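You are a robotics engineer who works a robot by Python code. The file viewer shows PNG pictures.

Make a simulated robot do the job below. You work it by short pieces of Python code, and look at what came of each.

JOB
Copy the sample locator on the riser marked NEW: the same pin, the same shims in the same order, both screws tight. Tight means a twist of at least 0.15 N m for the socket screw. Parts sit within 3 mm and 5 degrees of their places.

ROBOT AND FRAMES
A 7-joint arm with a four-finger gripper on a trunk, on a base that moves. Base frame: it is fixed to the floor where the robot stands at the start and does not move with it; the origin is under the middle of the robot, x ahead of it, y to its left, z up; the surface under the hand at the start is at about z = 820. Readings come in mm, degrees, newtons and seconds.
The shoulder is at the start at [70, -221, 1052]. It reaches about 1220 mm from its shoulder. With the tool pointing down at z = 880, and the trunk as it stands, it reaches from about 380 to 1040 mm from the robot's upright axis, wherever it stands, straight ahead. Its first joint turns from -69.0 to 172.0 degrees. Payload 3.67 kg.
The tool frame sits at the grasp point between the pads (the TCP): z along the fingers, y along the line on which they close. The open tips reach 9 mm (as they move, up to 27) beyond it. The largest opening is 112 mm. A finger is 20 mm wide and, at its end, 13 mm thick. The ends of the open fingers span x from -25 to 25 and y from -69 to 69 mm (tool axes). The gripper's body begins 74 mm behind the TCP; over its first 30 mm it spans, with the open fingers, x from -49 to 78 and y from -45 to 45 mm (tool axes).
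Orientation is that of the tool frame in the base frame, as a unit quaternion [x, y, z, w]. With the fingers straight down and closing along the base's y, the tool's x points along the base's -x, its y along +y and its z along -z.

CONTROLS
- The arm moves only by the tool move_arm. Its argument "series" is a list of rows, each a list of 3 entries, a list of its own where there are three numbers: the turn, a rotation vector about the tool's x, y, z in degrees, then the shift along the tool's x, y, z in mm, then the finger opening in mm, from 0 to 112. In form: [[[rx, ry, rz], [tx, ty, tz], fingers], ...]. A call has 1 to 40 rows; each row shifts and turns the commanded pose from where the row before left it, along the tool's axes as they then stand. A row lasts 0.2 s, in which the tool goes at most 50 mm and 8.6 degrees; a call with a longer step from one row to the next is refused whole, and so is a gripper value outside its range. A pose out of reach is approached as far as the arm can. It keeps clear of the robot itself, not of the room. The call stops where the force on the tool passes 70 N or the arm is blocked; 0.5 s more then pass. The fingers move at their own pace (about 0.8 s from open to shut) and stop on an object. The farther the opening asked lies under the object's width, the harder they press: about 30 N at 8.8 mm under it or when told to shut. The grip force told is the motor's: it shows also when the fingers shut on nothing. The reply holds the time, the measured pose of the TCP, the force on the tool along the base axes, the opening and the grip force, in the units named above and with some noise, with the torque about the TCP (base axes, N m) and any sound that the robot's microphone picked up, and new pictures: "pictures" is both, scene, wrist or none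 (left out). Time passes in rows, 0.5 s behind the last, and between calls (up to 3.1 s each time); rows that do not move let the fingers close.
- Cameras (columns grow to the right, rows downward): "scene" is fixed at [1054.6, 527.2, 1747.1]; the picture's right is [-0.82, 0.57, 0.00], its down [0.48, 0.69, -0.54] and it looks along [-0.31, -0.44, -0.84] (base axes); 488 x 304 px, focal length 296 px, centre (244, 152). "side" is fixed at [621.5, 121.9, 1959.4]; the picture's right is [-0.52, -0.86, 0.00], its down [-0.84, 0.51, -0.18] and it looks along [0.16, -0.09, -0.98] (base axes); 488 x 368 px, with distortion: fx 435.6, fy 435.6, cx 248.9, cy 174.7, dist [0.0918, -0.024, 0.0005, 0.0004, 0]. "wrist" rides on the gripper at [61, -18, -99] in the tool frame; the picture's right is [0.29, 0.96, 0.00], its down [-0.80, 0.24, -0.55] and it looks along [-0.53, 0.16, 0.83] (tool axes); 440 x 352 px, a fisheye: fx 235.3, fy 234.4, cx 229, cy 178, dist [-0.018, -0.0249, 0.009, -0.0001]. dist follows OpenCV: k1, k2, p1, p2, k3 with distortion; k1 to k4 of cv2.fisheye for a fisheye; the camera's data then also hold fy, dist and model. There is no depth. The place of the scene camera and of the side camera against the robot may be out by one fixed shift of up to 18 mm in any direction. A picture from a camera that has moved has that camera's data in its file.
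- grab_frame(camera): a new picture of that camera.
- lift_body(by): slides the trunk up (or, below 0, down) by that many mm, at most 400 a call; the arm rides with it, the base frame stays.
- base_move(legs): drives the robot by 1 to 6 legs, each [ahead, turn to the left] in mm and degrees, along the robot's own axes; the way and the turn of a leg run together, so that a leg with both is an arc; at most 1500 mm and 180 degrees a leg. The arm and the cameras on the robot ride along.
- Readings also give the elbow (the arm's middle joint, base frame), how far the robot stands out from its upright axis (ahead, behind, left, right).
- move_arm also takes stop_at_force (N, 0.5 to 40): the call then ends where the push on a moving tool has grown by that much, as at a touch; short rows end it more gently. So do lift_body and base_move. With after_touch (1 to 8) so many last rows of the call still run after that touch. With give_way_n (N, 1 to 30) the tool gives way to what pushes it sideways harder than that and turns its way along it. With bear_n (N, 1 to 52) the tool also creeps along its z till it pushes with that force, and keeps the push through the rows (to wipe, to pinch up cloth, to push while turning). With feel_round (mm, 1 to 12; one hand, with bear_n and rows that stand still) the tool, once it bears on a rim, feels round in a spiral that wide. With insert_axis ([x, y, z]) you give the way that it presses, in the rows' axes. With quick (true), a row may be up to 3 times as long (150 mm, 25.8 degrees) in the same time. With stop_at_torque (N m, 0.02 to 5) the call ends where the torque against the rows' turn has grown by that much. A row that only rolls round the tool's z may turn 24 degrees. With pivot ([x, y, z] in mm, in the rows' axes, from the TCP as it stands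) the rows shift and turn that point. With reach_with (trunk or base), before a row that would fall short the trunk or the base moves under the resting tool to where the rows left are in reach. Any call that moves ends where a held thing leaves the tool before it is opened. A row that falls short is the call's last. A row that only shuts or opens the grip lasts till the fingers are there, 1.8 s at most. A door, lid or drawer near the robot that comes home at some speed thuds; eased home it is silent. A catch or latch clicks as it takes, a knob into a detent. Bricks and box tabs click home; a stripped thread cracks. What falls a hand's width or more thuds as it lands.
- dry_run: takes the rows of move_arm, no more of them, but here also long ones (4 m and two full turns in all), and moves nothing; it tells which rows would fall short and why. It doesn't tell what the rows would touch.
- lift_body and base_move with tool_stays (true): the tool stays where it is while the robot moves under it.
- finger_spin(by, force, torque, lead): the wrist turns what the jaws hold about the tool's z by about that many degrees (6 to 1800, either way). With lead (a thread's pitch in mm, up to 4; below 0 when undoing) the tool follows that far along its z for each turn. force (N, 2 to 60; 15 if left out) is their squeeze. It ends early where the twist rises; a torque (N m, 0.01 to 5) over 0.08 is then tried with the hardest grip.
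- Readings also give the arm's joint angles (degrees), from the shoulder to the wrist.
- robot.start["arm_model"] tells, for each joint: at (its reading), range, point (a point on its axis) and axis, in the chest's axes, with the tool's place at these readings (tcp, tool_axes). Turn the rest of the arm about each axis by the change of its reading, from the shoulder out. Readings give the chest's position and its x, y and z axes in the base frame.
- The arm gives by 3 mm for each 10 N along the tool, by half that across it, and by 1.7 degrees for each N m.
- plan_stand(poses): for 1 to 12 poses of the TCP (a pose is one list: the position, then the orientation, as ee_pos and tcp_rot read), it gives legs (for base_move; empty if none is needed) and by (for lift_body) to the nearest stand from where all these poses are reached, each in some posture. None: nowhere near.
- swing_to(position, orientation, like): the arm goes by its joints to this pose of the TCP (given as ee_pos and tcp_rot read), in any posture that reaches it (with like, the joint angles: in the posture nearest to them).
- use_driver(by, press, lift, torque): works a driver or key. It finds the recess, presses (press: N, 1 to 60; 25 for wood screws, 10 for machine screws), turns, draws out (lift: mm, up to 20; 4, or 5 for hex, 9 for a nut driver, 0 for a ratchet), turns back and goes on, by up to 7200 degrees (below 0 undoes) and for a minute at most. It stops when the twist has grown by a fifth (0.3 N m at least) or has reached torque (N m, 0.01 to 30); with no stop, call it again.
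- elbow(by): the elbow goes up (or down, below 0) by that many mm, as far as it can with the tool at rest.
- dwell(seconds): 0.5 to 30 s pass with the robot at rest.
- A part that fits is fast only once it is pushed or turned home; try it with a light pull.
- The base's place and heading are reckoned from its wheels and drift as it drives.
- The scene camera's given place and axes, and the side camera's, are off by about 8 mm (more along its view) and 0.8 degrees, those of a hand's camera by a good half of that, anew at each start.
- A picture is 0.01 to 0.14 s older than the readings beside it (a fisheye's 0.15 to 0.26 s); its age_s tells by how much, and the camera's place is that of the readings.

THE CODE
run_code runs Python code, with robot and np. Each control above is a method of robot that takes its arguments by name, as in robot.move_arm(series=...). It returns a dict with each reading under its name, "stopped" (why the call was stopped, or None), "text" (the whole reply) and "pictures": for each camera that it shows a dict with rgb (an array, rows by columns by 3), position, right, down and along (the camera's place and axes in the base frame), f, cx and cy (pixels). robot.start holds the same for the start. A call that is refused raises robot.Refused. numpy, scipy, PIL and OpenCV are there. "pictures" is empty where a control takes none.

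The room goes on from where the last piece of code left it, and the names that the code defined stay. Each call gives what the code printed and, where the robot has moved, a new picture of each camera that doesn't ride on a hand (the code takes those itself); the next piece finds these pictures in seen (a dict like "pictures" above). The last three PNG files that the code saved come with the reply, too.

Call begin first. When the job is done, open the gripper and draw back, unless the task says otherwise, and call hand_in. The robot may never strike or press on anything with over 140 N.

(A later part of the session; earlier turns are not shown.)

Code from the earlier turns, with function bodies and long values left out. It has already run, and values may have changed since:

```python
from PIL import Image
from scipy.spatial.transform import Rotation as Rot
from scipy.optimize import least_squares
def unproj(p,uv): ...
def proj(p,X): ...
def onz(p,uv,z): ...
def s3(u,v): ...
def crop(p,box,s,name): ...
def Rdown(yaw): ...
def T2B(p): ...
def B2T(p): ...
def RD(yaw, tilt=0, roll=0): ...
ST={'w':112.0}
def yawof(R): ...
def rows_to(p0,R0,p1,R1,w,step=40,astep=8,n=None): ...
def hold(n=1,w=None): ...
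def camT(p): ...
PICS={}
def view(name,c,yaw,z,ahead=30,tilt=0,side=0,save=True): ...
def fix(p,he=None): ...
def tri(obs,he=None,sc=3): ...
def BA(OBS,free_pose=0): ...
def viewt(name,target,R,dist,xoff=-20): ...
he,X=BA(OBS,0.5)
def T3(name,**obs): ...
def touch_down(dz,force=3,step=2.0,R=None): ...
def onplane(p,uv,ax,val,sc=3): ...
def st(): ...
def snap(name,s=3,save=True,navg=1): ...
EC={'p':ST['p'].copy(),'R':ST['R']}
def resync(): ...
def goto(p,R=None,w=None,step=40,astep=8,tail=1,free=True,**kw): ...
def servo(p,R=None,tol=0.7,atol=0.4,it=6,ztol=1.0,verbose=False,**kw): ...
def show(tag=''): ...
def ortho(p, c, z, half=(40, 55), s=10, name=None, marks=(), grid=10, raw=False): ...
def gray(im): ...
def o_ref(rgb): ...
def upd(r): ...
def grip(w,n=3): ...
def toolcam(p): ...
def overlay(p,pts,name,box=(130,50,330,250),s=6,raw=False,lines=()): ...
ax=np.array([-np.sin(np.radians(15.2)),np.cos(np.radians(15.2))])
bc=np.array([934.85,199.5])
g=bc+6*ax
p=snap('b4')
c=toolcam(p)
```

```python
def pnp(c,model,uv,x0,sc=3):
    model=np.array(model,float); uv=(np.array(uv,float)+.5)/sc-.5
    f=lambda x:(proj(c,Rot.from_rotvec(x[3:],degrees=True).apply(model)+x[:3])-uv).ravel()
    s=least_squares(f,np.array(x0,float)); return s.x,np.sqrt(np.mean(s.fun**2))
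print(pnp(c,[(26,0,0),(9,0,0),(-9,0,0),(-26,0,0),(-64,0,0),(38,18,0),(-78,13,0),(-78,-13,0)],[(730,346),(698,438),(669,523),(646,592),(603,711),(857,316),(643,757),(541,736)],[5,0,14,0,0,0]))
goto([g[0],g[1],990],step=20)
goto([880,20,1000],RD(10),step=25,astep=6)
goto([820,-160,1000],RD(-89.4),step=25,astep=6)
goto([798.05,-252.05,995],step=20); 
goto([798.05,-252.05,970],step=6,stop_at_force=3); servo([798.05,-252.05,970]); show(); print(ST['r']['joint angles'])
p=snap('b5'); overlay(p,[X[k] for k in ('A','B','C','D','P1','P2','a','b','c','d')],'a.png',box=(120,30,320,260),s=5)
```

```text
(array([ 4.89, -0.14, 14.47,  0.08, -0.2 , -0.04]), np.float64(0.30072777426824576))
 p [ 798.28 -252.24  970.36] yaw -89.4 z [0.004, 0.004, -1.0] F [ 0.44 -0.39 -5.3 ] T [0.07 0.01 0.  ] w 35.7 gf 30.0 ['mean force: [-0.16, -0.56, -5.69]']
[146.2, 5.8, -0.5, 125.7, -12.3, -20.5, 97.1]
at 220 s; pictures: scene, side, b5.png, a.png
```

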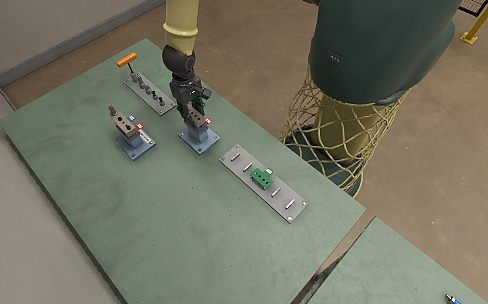

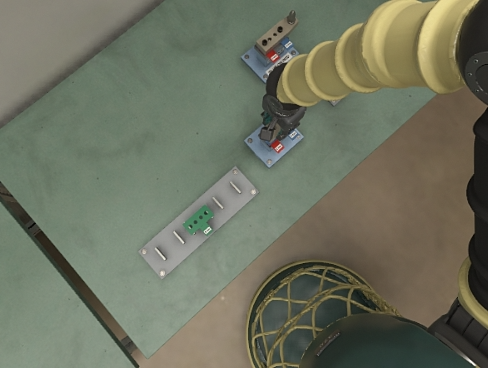

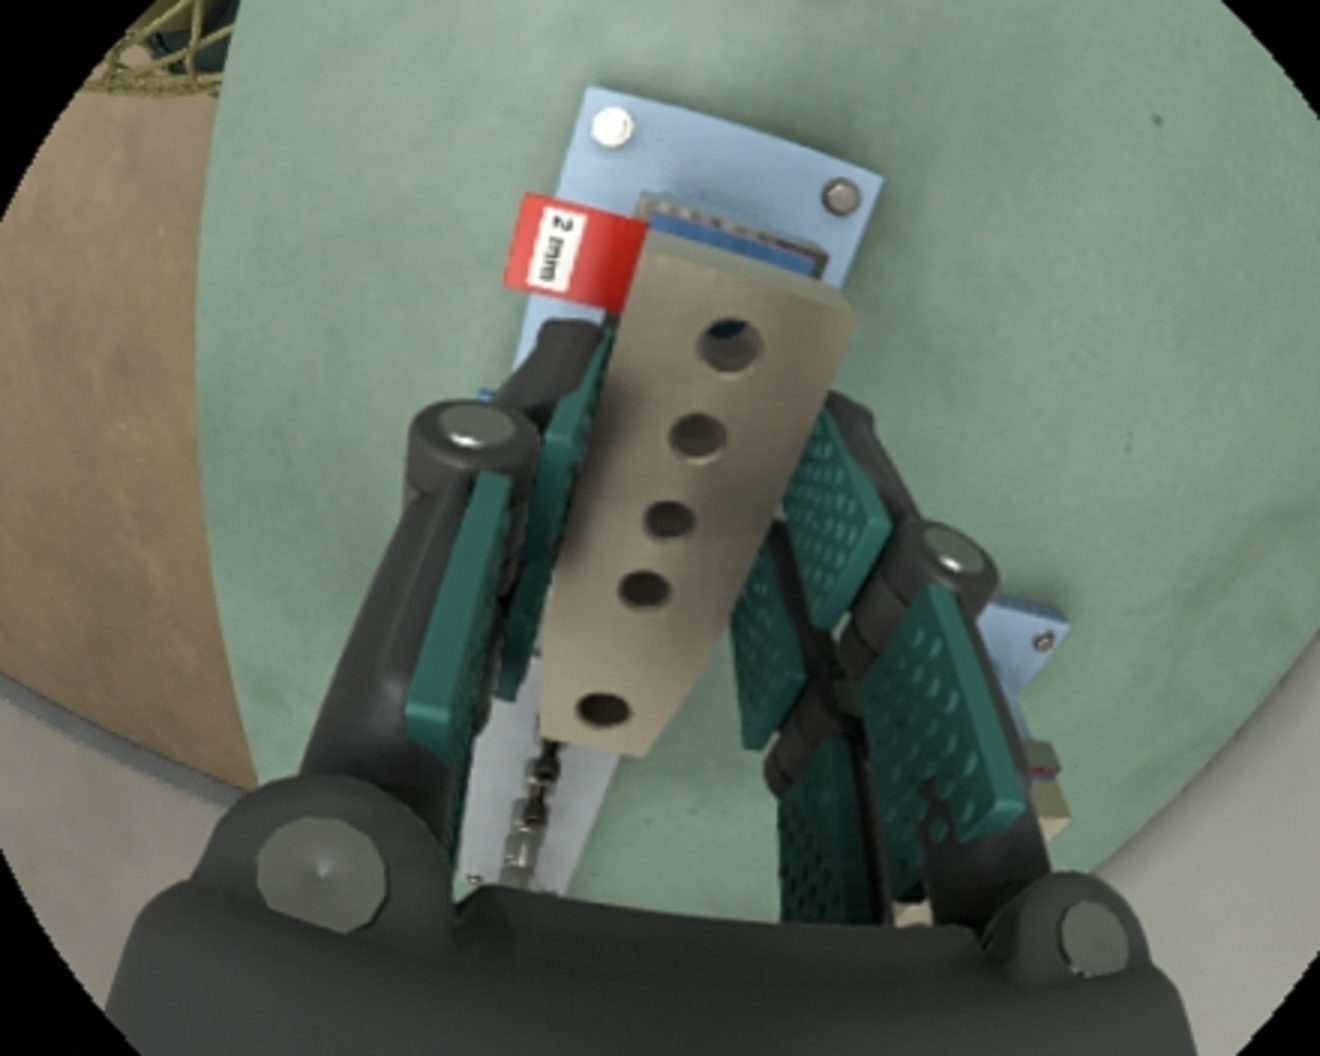

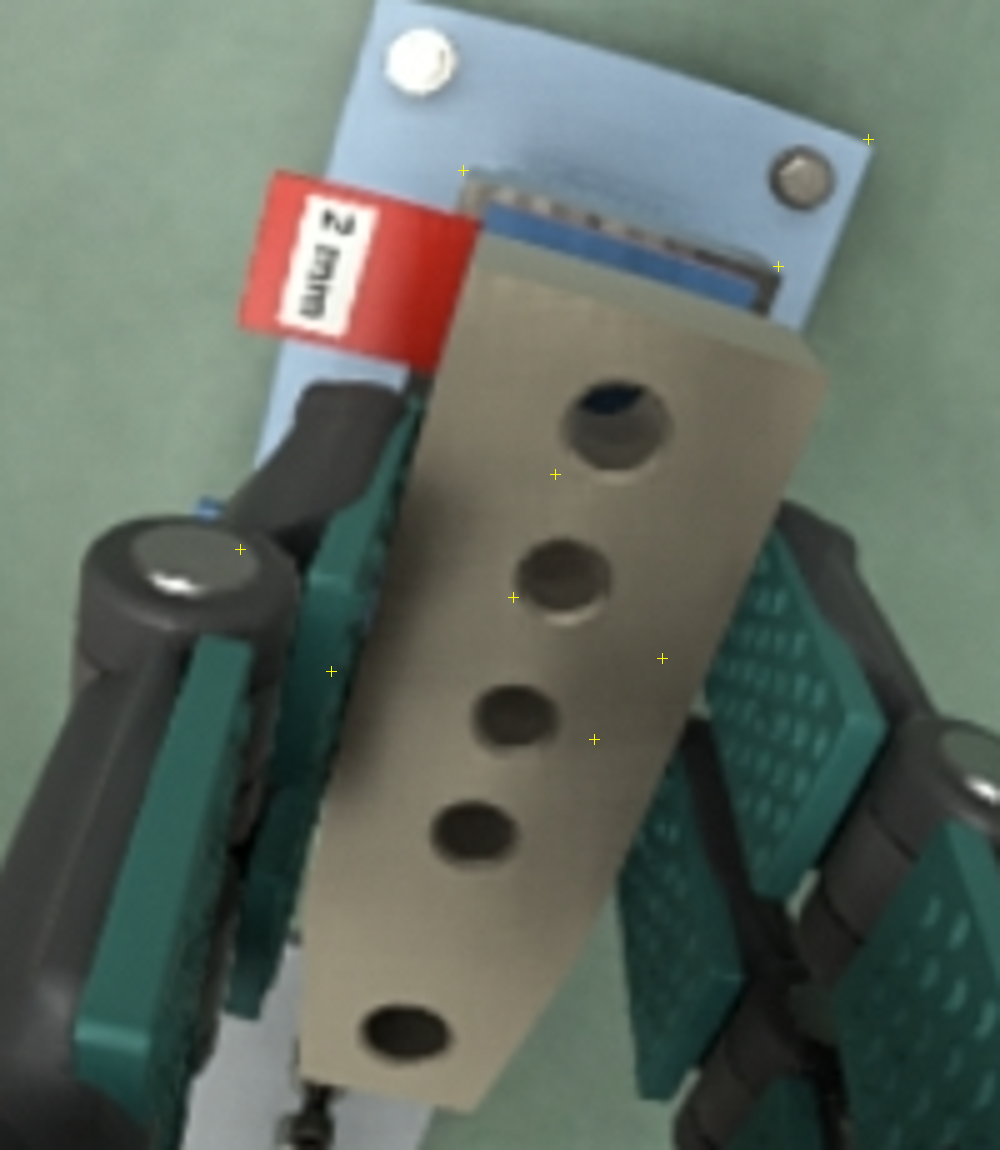

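```python
def locate(p,pts,uv,sc=3,zs=0.7):
    q0=fix(p); uv=(np.array(uv,float)+.5)/sc-.5; pts=np.array(pts,float)
    def cam(x):
        q=dict(q0); dR=Rot.from_rotvec(x[3:],degrees=True); q['position']=p['tcp']+x[:3]+dR.apply(q0['position']-p['tcp'])
        for k in ('right','down','along'): q[k]=dR.apply(q0[k])
        return q
    f=lambda x:np.r_[(proj(cam(x),pts)-uv).ravel()/0.35,x/np.array([1.5,1.5,zs,.1,.1,.3])]
    s=least_squares(f,np.zeros(6)); print('true tcp',p['tcp']+s.x[:3],'d',s.x,'res',(s.fun[:-6]*.35).round(1))
    return p['tcp']+s.x[:3]
locate(p,[X['b'],X['c'],X['B'],X['C']],[(587,87),(883,178),(640,197),(829,256)])
print(EC['p'],ST['p'])
```

```text
true tcp [ 797.84 -252.05  969.64] d [-0.86  1.13 -0.59  0.02 -0.02 -0.01] res [ 0.5 -0.1 -0.2 -0.1 -0.1  0.2 -0.1 -0.1]
[ 798.12 -252.11  970.11] [ 798.28 -252.24  970.36]
at 220 s; pictures: none, as the robot has not moved
```

```python
goto([798.1,-252.0,943],step=1.5,stop_at_force=8,free=False); show()
upd(robot.dwell(seconds=1)); show()
p=snap('b6')
```

```text
STOPPED stopped in row 19: the force on the tool changed by as much as was asked; the commanded pose now lies on the row's line, as far along as the tool got []
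 p [ 798.89 -252.21  948.35] yaw -89.3 z [-0.001, -0.001, -1.0] F [-1.41  1.18 -4.8 ] T [0.02 0.04 0.  ] w 35.7 gf 29.4 ["stopped in row 19: the force on the tool changed by as much as was asked; the commanded pose now lies on the row's line, as far along as the tool got"]
 p [ 798.87 -252.23  948.38] yaw -89.3 z [-0.001, -0.0, -1.0] F [-0.63  2.66 -6.2 ] T [ 0.07  0.08 -0.04] w 35.7 gf 30.2 ['mean force: [-0.82, 1.42, -5.08]']
at 225 s; pictures: scene, side, b6.png
```

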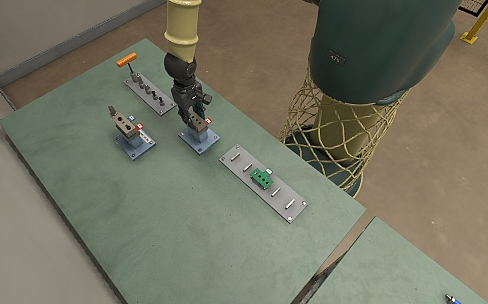

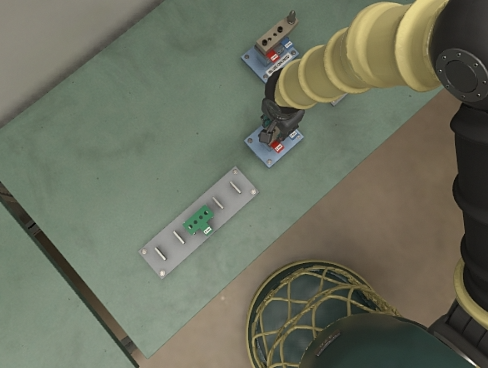

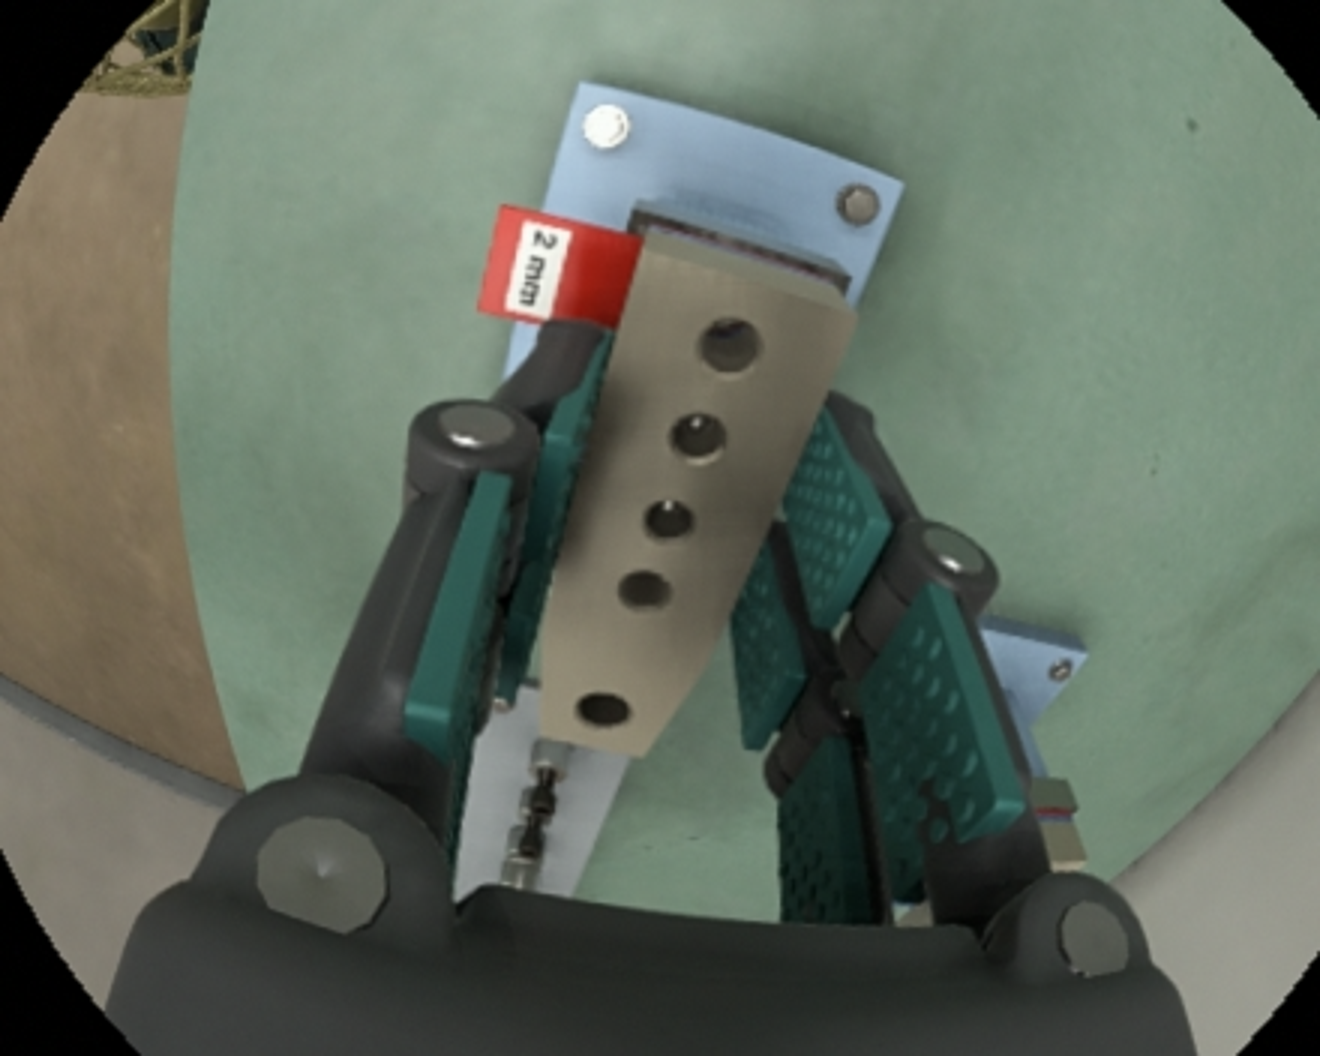

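```python
upd(robot.move_arm(series=[[[0,0,0],[0,0,1],26]]*3+hold(3))); show()
resync()
grip(52,4); show()
goto(ST['p']+[0,0,45],step=8); 
goto([770,-262,990],RD(0),w=100,step=20,tail=3); snap('b7')
goto([715,-262,955],RD(0),step=20,tail=3); show(); snap('b8')
```

```text
p [ 798.7  -252.82  948.08] yaw -89.4 z [-0.002, -0.001, -1.0] F [-1.51  2.82  2.1 ] T [-0.07  0.16  0.07] w 35.7 gf 29.8 ['mean force: [-1.13, 1.08, 3.24]']
 p [ 798.81 -253.17  947.81] yaw -89.4 z [-0.003, 0.001, -1.0] F [ 0.12 -0.43 -0.6 ] T [-0.01 -0.03 -0.02] w 52.0 gf 0.1 ['mean force: [-0.28, 0.1, -0.97]']
 p [ 713.3  -261.59  953.24] yaw 0.3 z [-0.001, 0.001, -1.0] F [-0.11  0.53  0.1 ] T [-0.    0.03  0.  ] w 99.8 gf 0.0 ['mean force: [-0.04, 0.42, -0.16]']
at 234 s; pictures: scene, side, b7.png, b8.png
```

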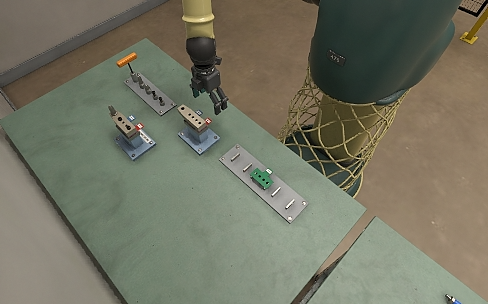

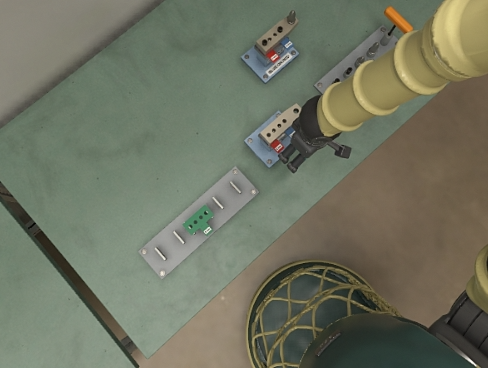

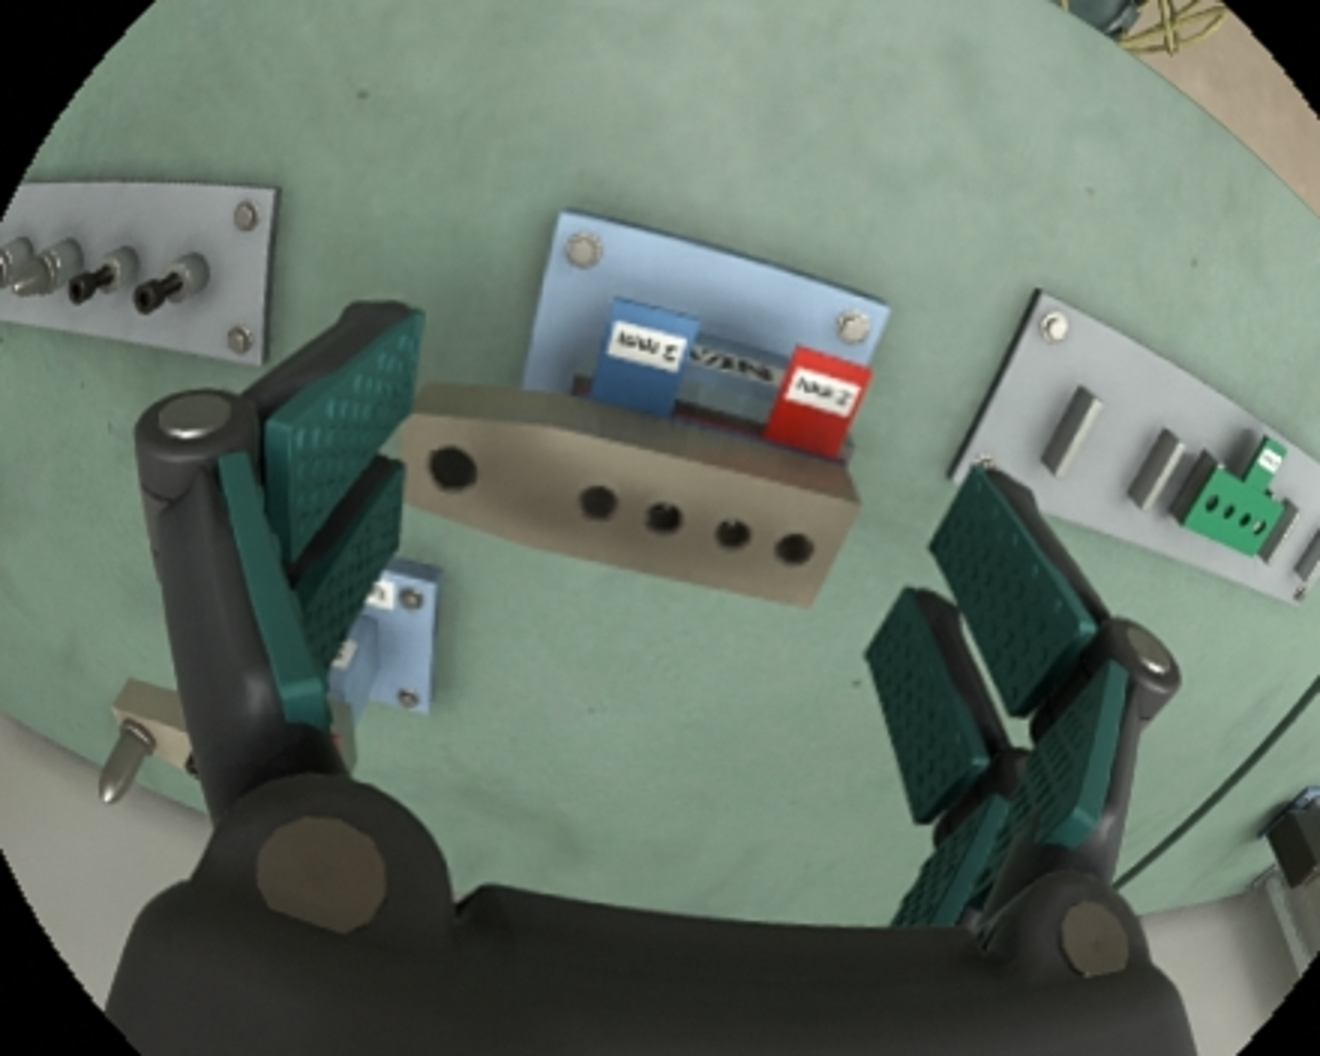

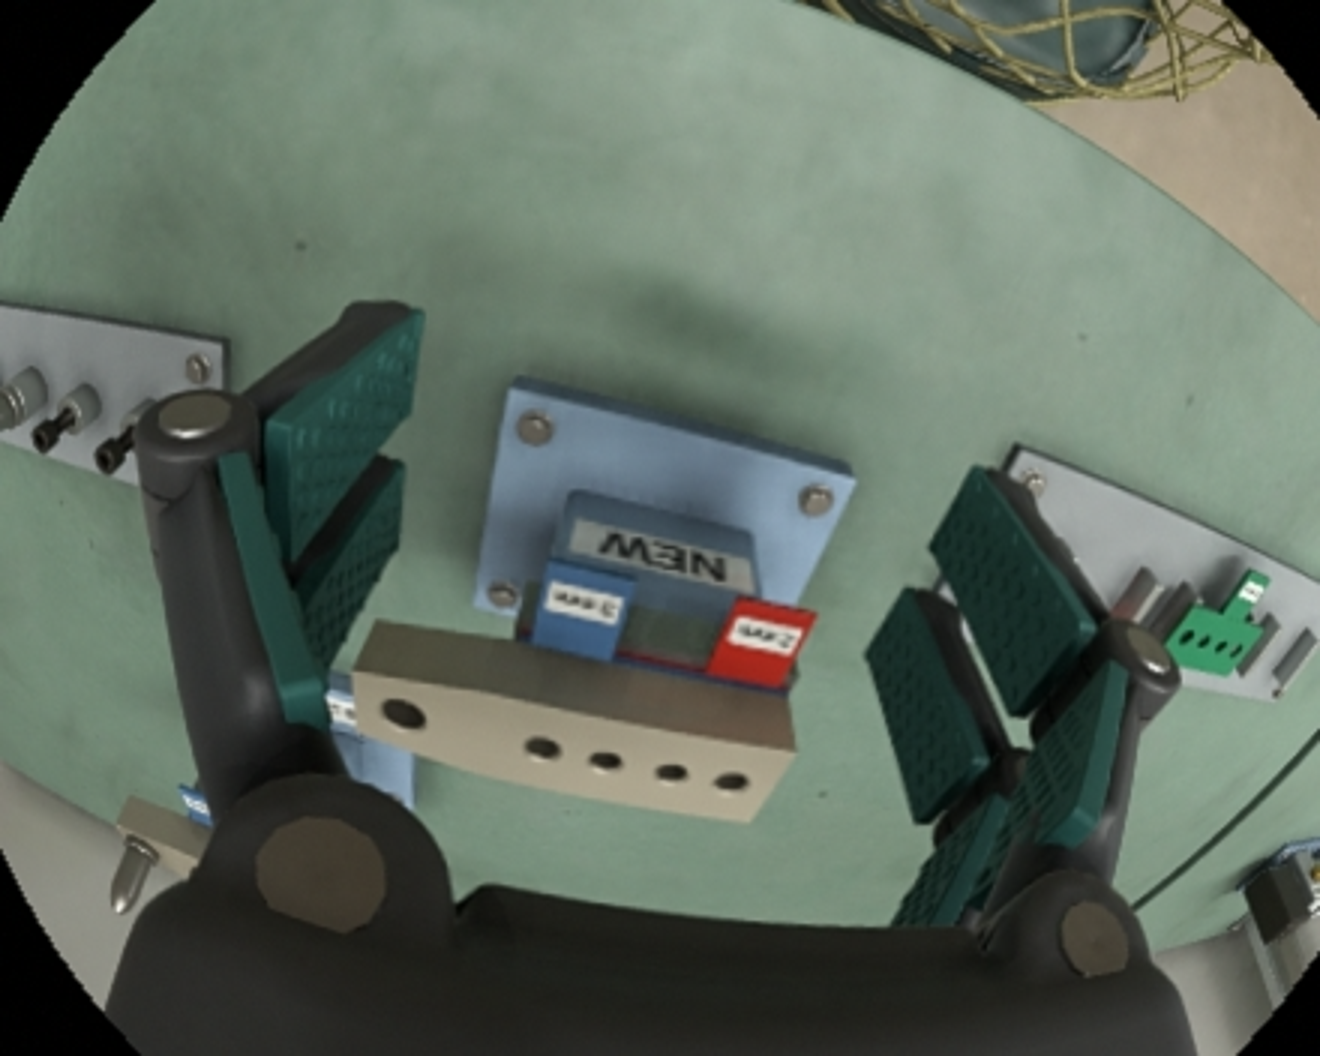

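```python
NB={}
for k,a,b in [('h1',(794,548),(731,782)),('h2',(733,534),(672,772)),('h3',(663,518),(605,760)),('h4',(598,502),(542,747)),('hp',(453,468),(403,713)),('c',(859,503),(794,750))]:
    NB[k]=T3(k,b7=a,b8=b)
goto([730,-330,990],RD(0),step=25)
goto([760,-480,960],RD(0),w=60,step=25)
goto([750,-490,900],step=15,tail=3); show(); snap('c1')
goto([800,-490,915],step=15,tail=3); show(); snap('c2')
```

```text
h1 [ 800.63 -220.58  931.01] [0.5 0.5]
h2 [ 801.28 -237.49  930.45] [0.6 0.5]
h3 [ 801.63 -256.26  930.39] [0.6 0.6]
h4 [ 801.38 -273.51  930.69] [0.5 0.4]
hp [ 801.72 -311.93  930.58] [0.1 0.1]
c [ 782.57 -209.29  930.86] [0.7 0.6]
 p [ 749.68 -490.1   898.13] yaw -0.3 z [-0.004, 0.005, -1.0] F [-0.04  0.31 -0.2 ] T [-0.    0.03  0.02] w 59.7 gf 0.1 ['mean force: [0.18, -0.06, -0.27]']
 p [ 799.21 -490.39  915.39] yaw -0.2 z [0.003, -0.004, -1.0] F [-0.15 -0.28  0.8 ] T [-0.01  0.01 -0.01] w 59.7 gf 0.0 ['mean force: [-0.04, 0.1, -0.01]']
at 241 s; pictures: scene, side, c1.png, c2.png
```

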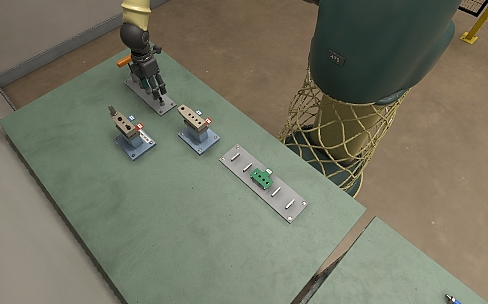

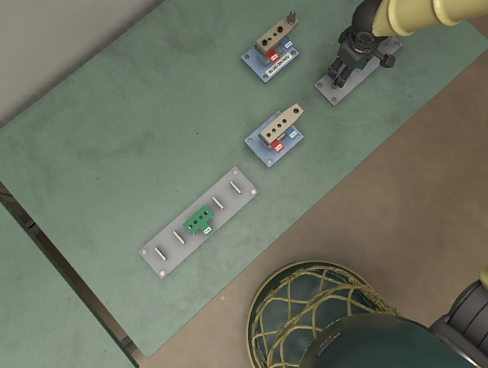

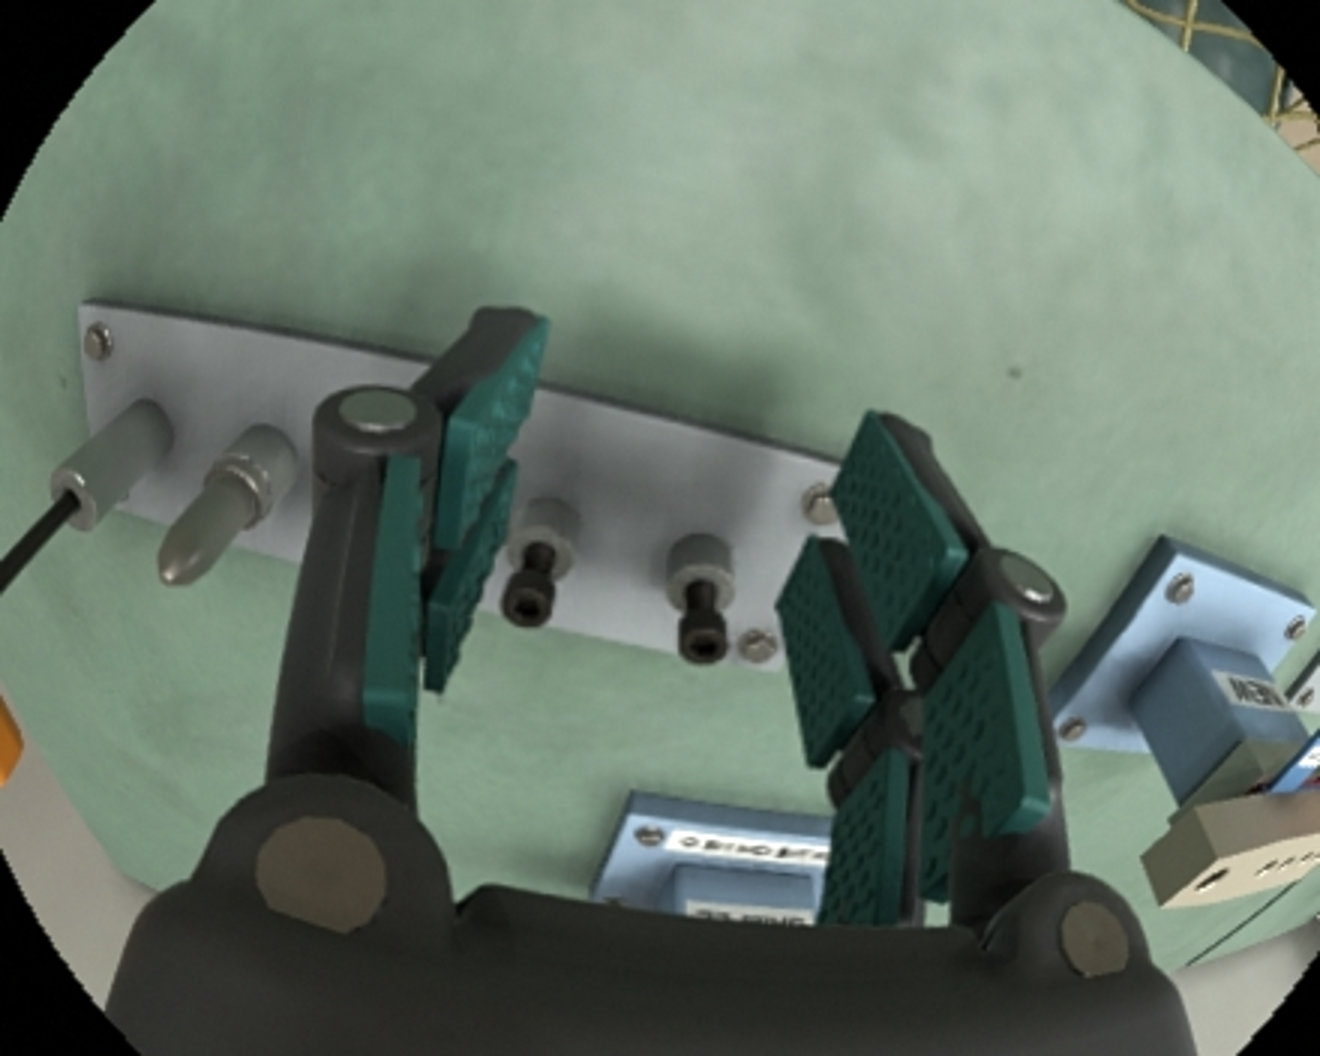

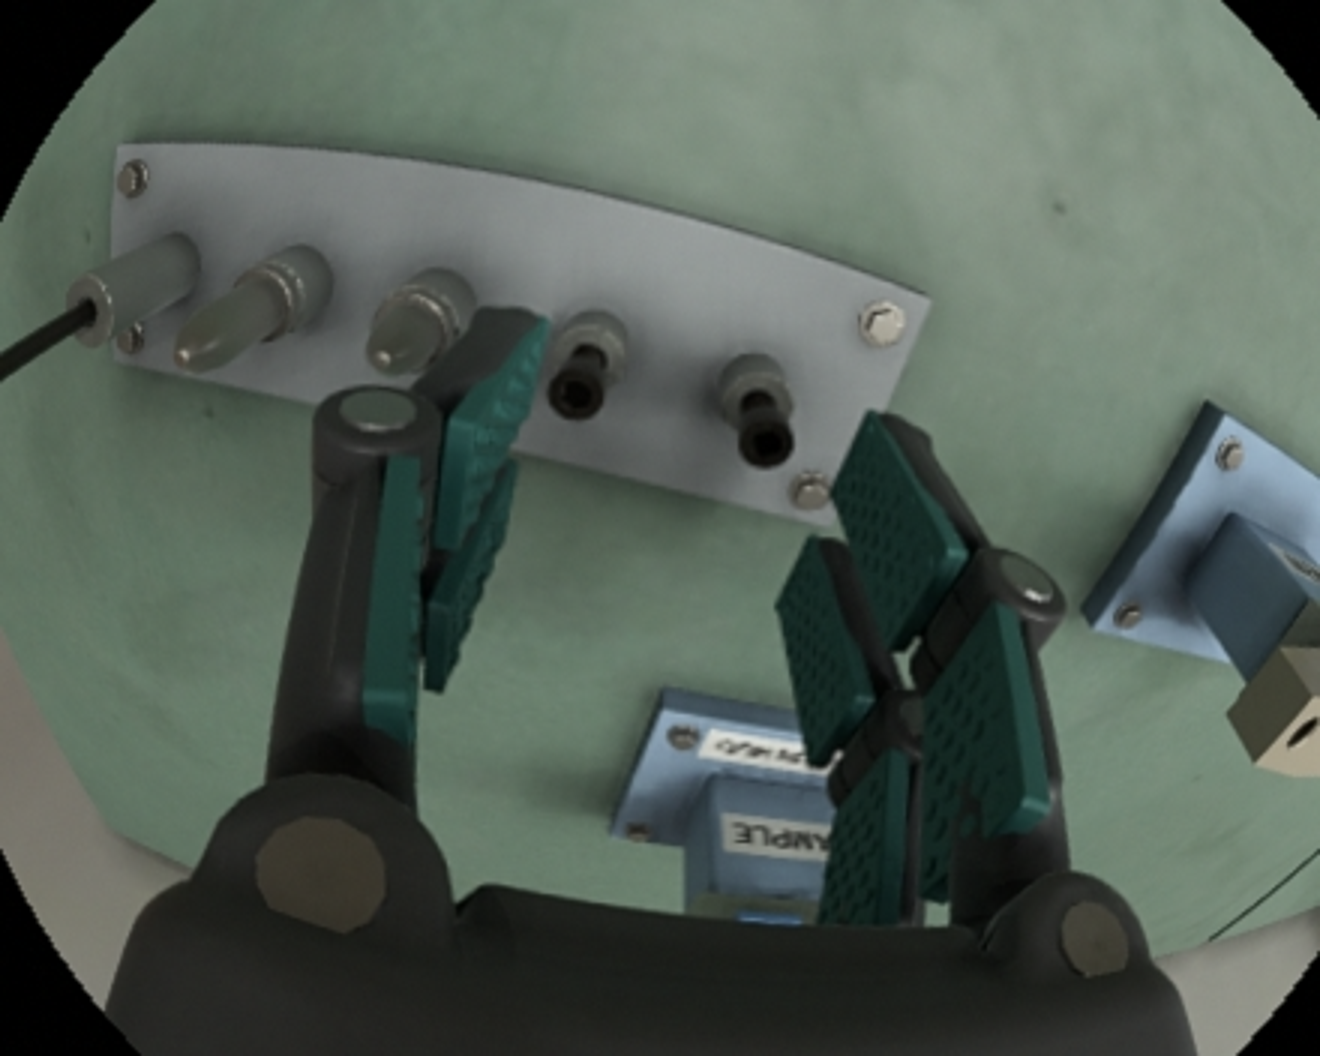

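```python
sA=T3('screw A',k1=(754,449),k2=(795,574),s1=(574,46),s3=(712,33),n2=(93,300),c1=(703,646),c2=(767,443),b7=(146,299),b8=(107,460))
sB=T3('screw B',k1=(653,423),k2=(681,547),s1=(446,29),n2=(30,290),c1=(526,606),c2=(574,396),b7=(80,290),b8=(44,440))
lt=T3('long tip',k1=(434,397),k2=(426,526),s1=(205,23),n1=(28,288),c1=(169,577),c2=(183,357))
T3('sleeve A top',c1=(700,582),c2=(757,393),k2=(787,534))
T3('key sleeve top',c1=(73,500),c2=(89,312),s1=(133,36))
p=PICS['c2']; ortho(p,(800,-492),863.5,name='a.png',half=(25,45),s=14,marks=[(sA[0],sA[1],6.5),(sB[0],sB[1],6.5)],grid=5)
im=Image.fromarray(np.clip(PICS['c1']['rgb'].astype(float)*2,0,255).astype(np.uint8)).crop((150,150,270,235)); im.resize((1200,850),Image.BICUBIC).save('b.png')
```

```text
screw A [ 800.71 -469.05  862.85] [0.6 0.5 1.5 1.4 0.9 0.4 0.7 0.7 0.3]
screw B [ 801.47 -514.5   861.8 ] [0.4 0.5 1.5 1.2 0.4 1.9 0.6 0.4]
long tip [ 802.26 -603.73  885.82] [0.1 0.1 1.5 1.7 1.4 1.9]
sleeve A top [ 798.51 -470.47  840.01] [0.6 0.3 0.3]
key sleeve top [ 802.3  -655.61  870.35] [1.8 0.6 1.3]
at 241 s; pictures: a.png, b.png
```

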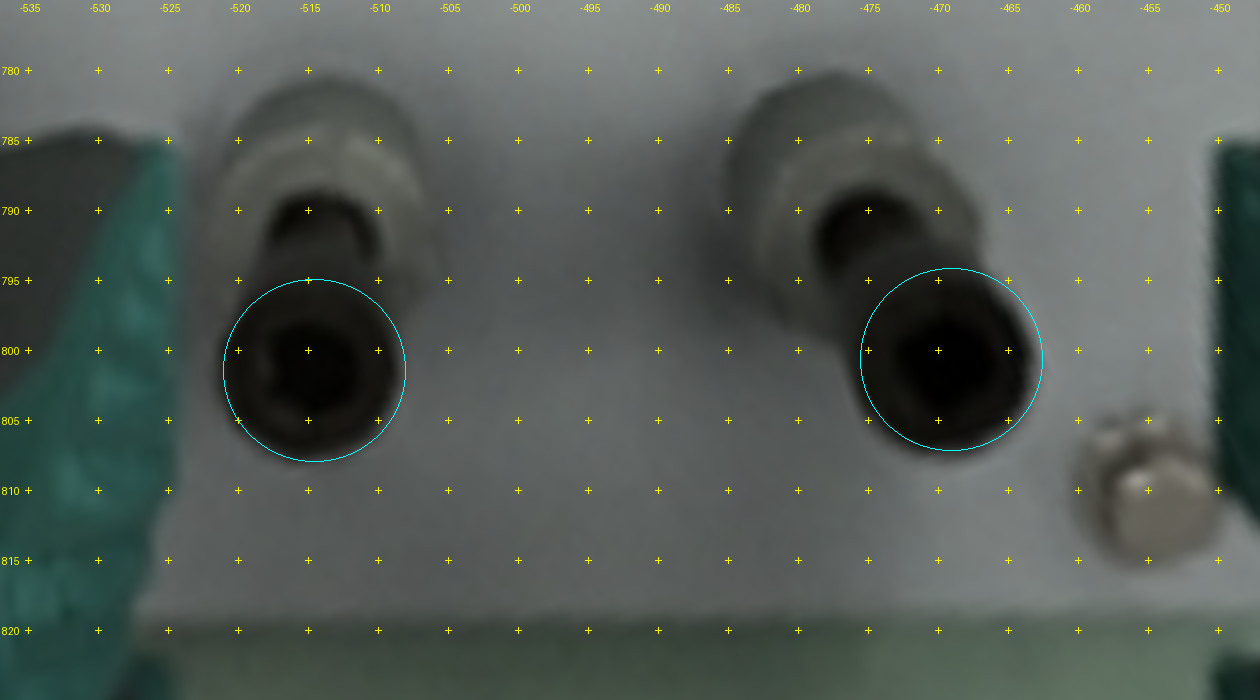

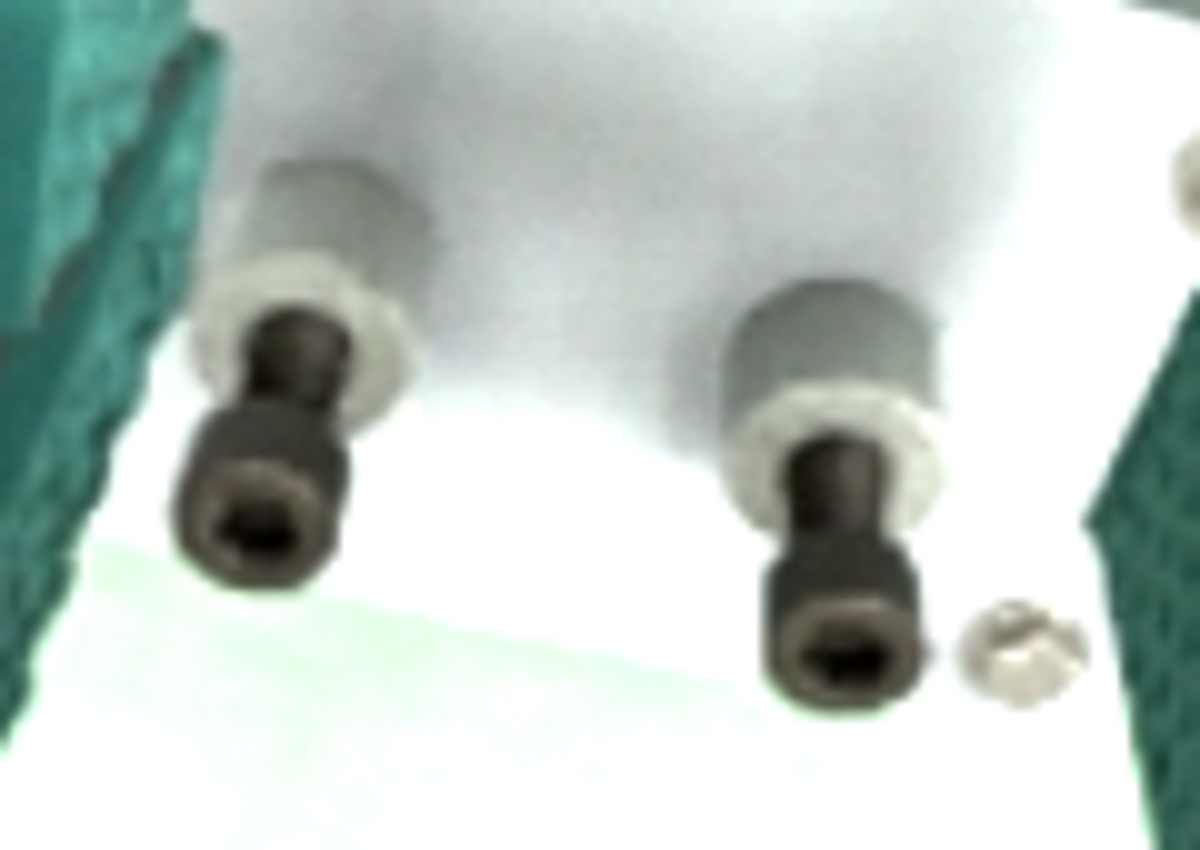

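```python
goto([800.2,-469.2,905],RD(0),w=24,step=10,tail=3); servo([800.2,-469.2,897]); show()
p=snap('c3'); c=toolcam(p)
ortho(c,(0,0),ST['p'][2]-863,name='a.png',raw=True,marks=[(0,0,6.5)],half=(30,30),s=14,grid=5);
```

```text
p [ 799.62 -469.08  896.88] yaw 0.1 z [0.003, -0.002, -1.0] F [-0.17 -0.38 -0.6 ] T [0.   0.   0.01] w 23.6 gf 0.1 ['mean force: [0.65, -0.07, -0.07]']
at 243 s; pictures: scene, side, c3.png, a.png
```

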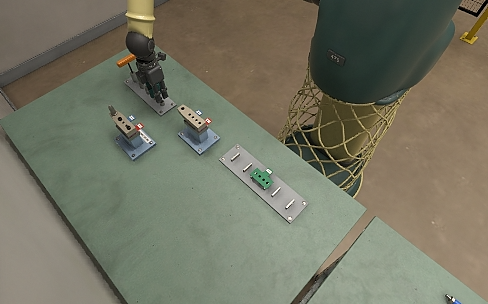

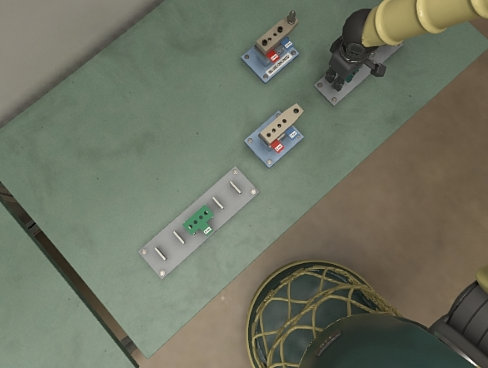

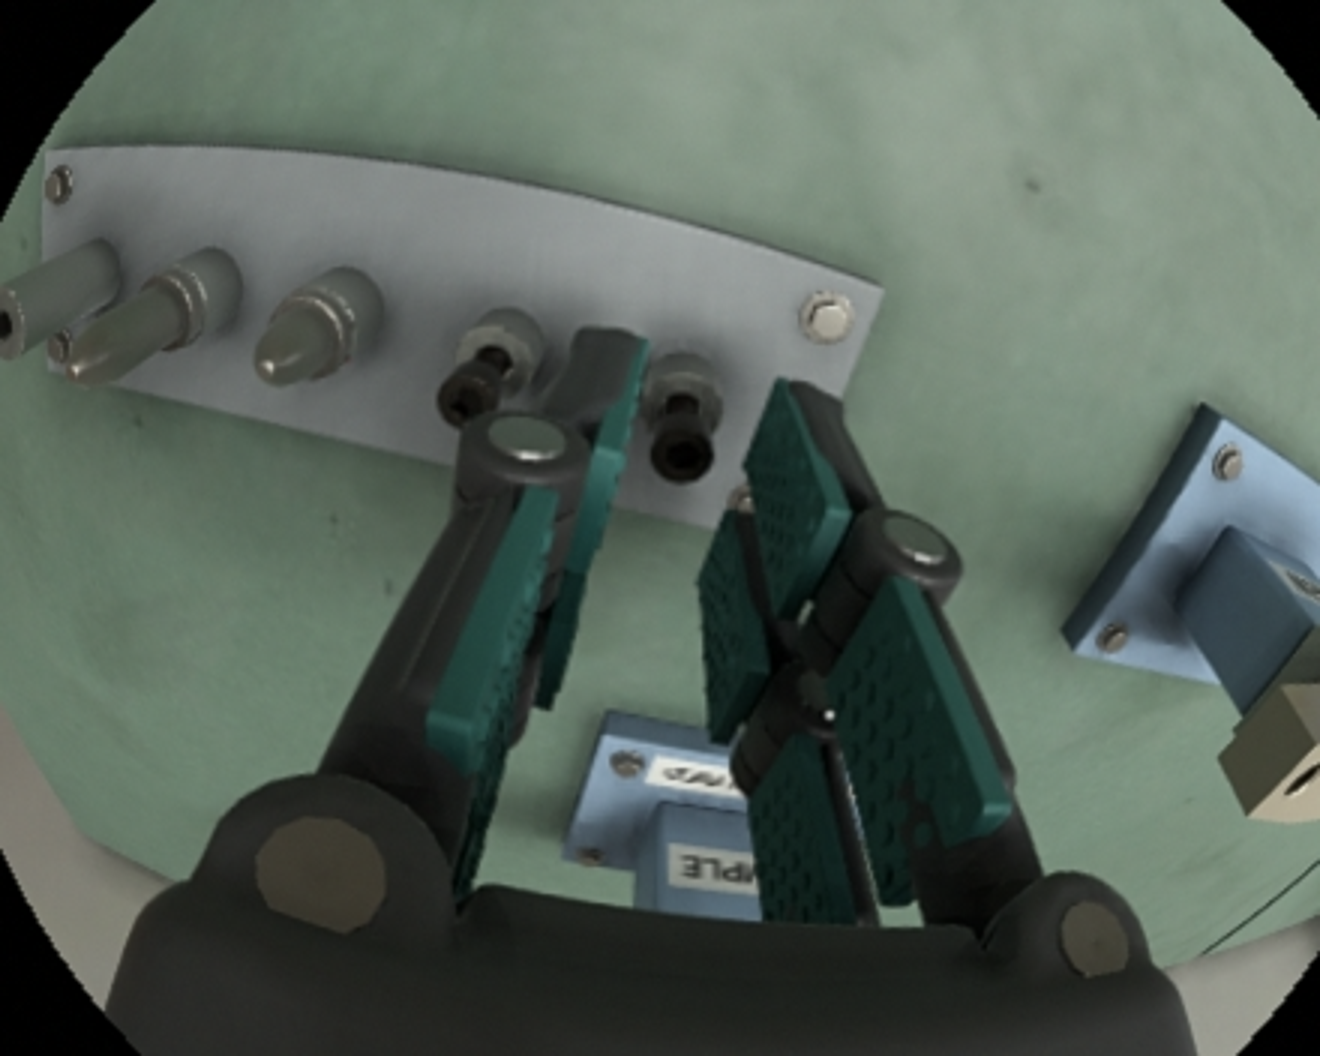

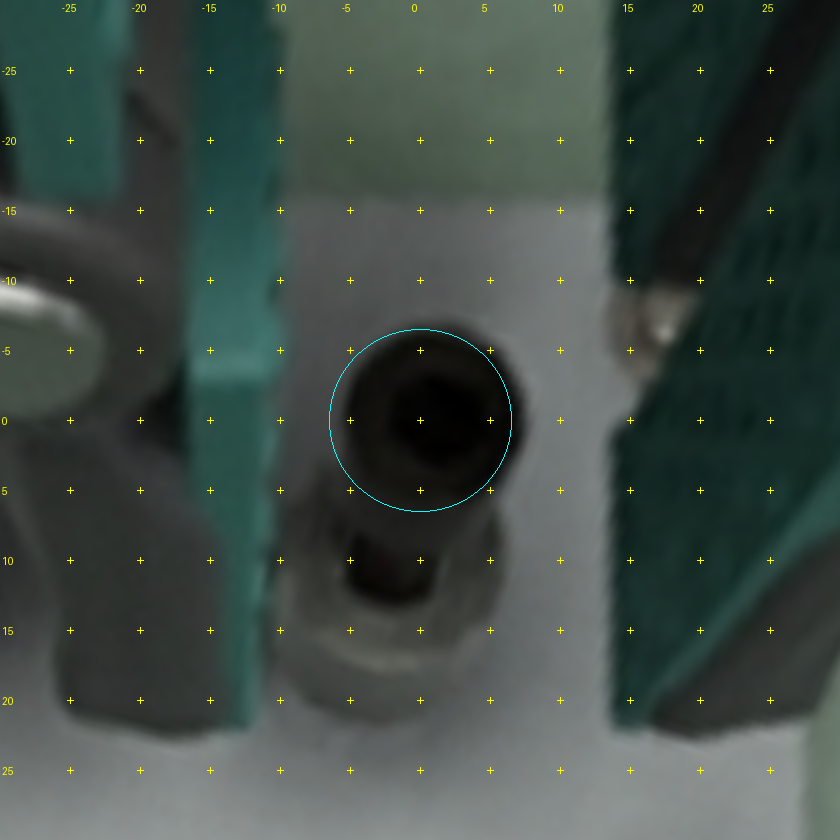

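```python
goto([800.0,-468.4,880],step=3,stop_at_force=3,tail=2); show()
p=snap('c4'); ortho(toolcam(p),(0,0),ST['p'][2]-863,name='a.png',raw=True,marks=[(0,0,6.5)],half=(30,30),s=14,grid=5)
grip(14); grip(9); show(); grip(5); show()
p=snap('c5')
```

```text
p [ 799.41 -469.46  879.69] yaw 0.1 z [0.003, -0.002, -1.0] F [ 0.16 -0.23  0.3 ] T [-0.04  0.03 -0.03] w 23.6 gf 0.1 ['mean force: [0.09, 0.0, 0.06]']
 p [ 799.91 -468.52  879.84] yaw 0.1 z [0.002, 0.0, -1.0] F [ 0.2  -0.04  0.1 ] T [ 0.01 -0.01 -0.02] w 9.1 gf 0.1 ['mean force: [-0.08, 0.07, -0.31]']
 p [ 800.21 -469.28  880.38] yaw 0.0 z [0.003, 0.002, -1.0] F [-0.32 -0.65 -0.6 ] T [-0.03  0.01  0.01] w 7.6 gf 7.8 ['mean force: [-0.11, -0.04, 0.07]']
at 249 s; pictures: scene, side, c4.png, a.png, c5.png
```

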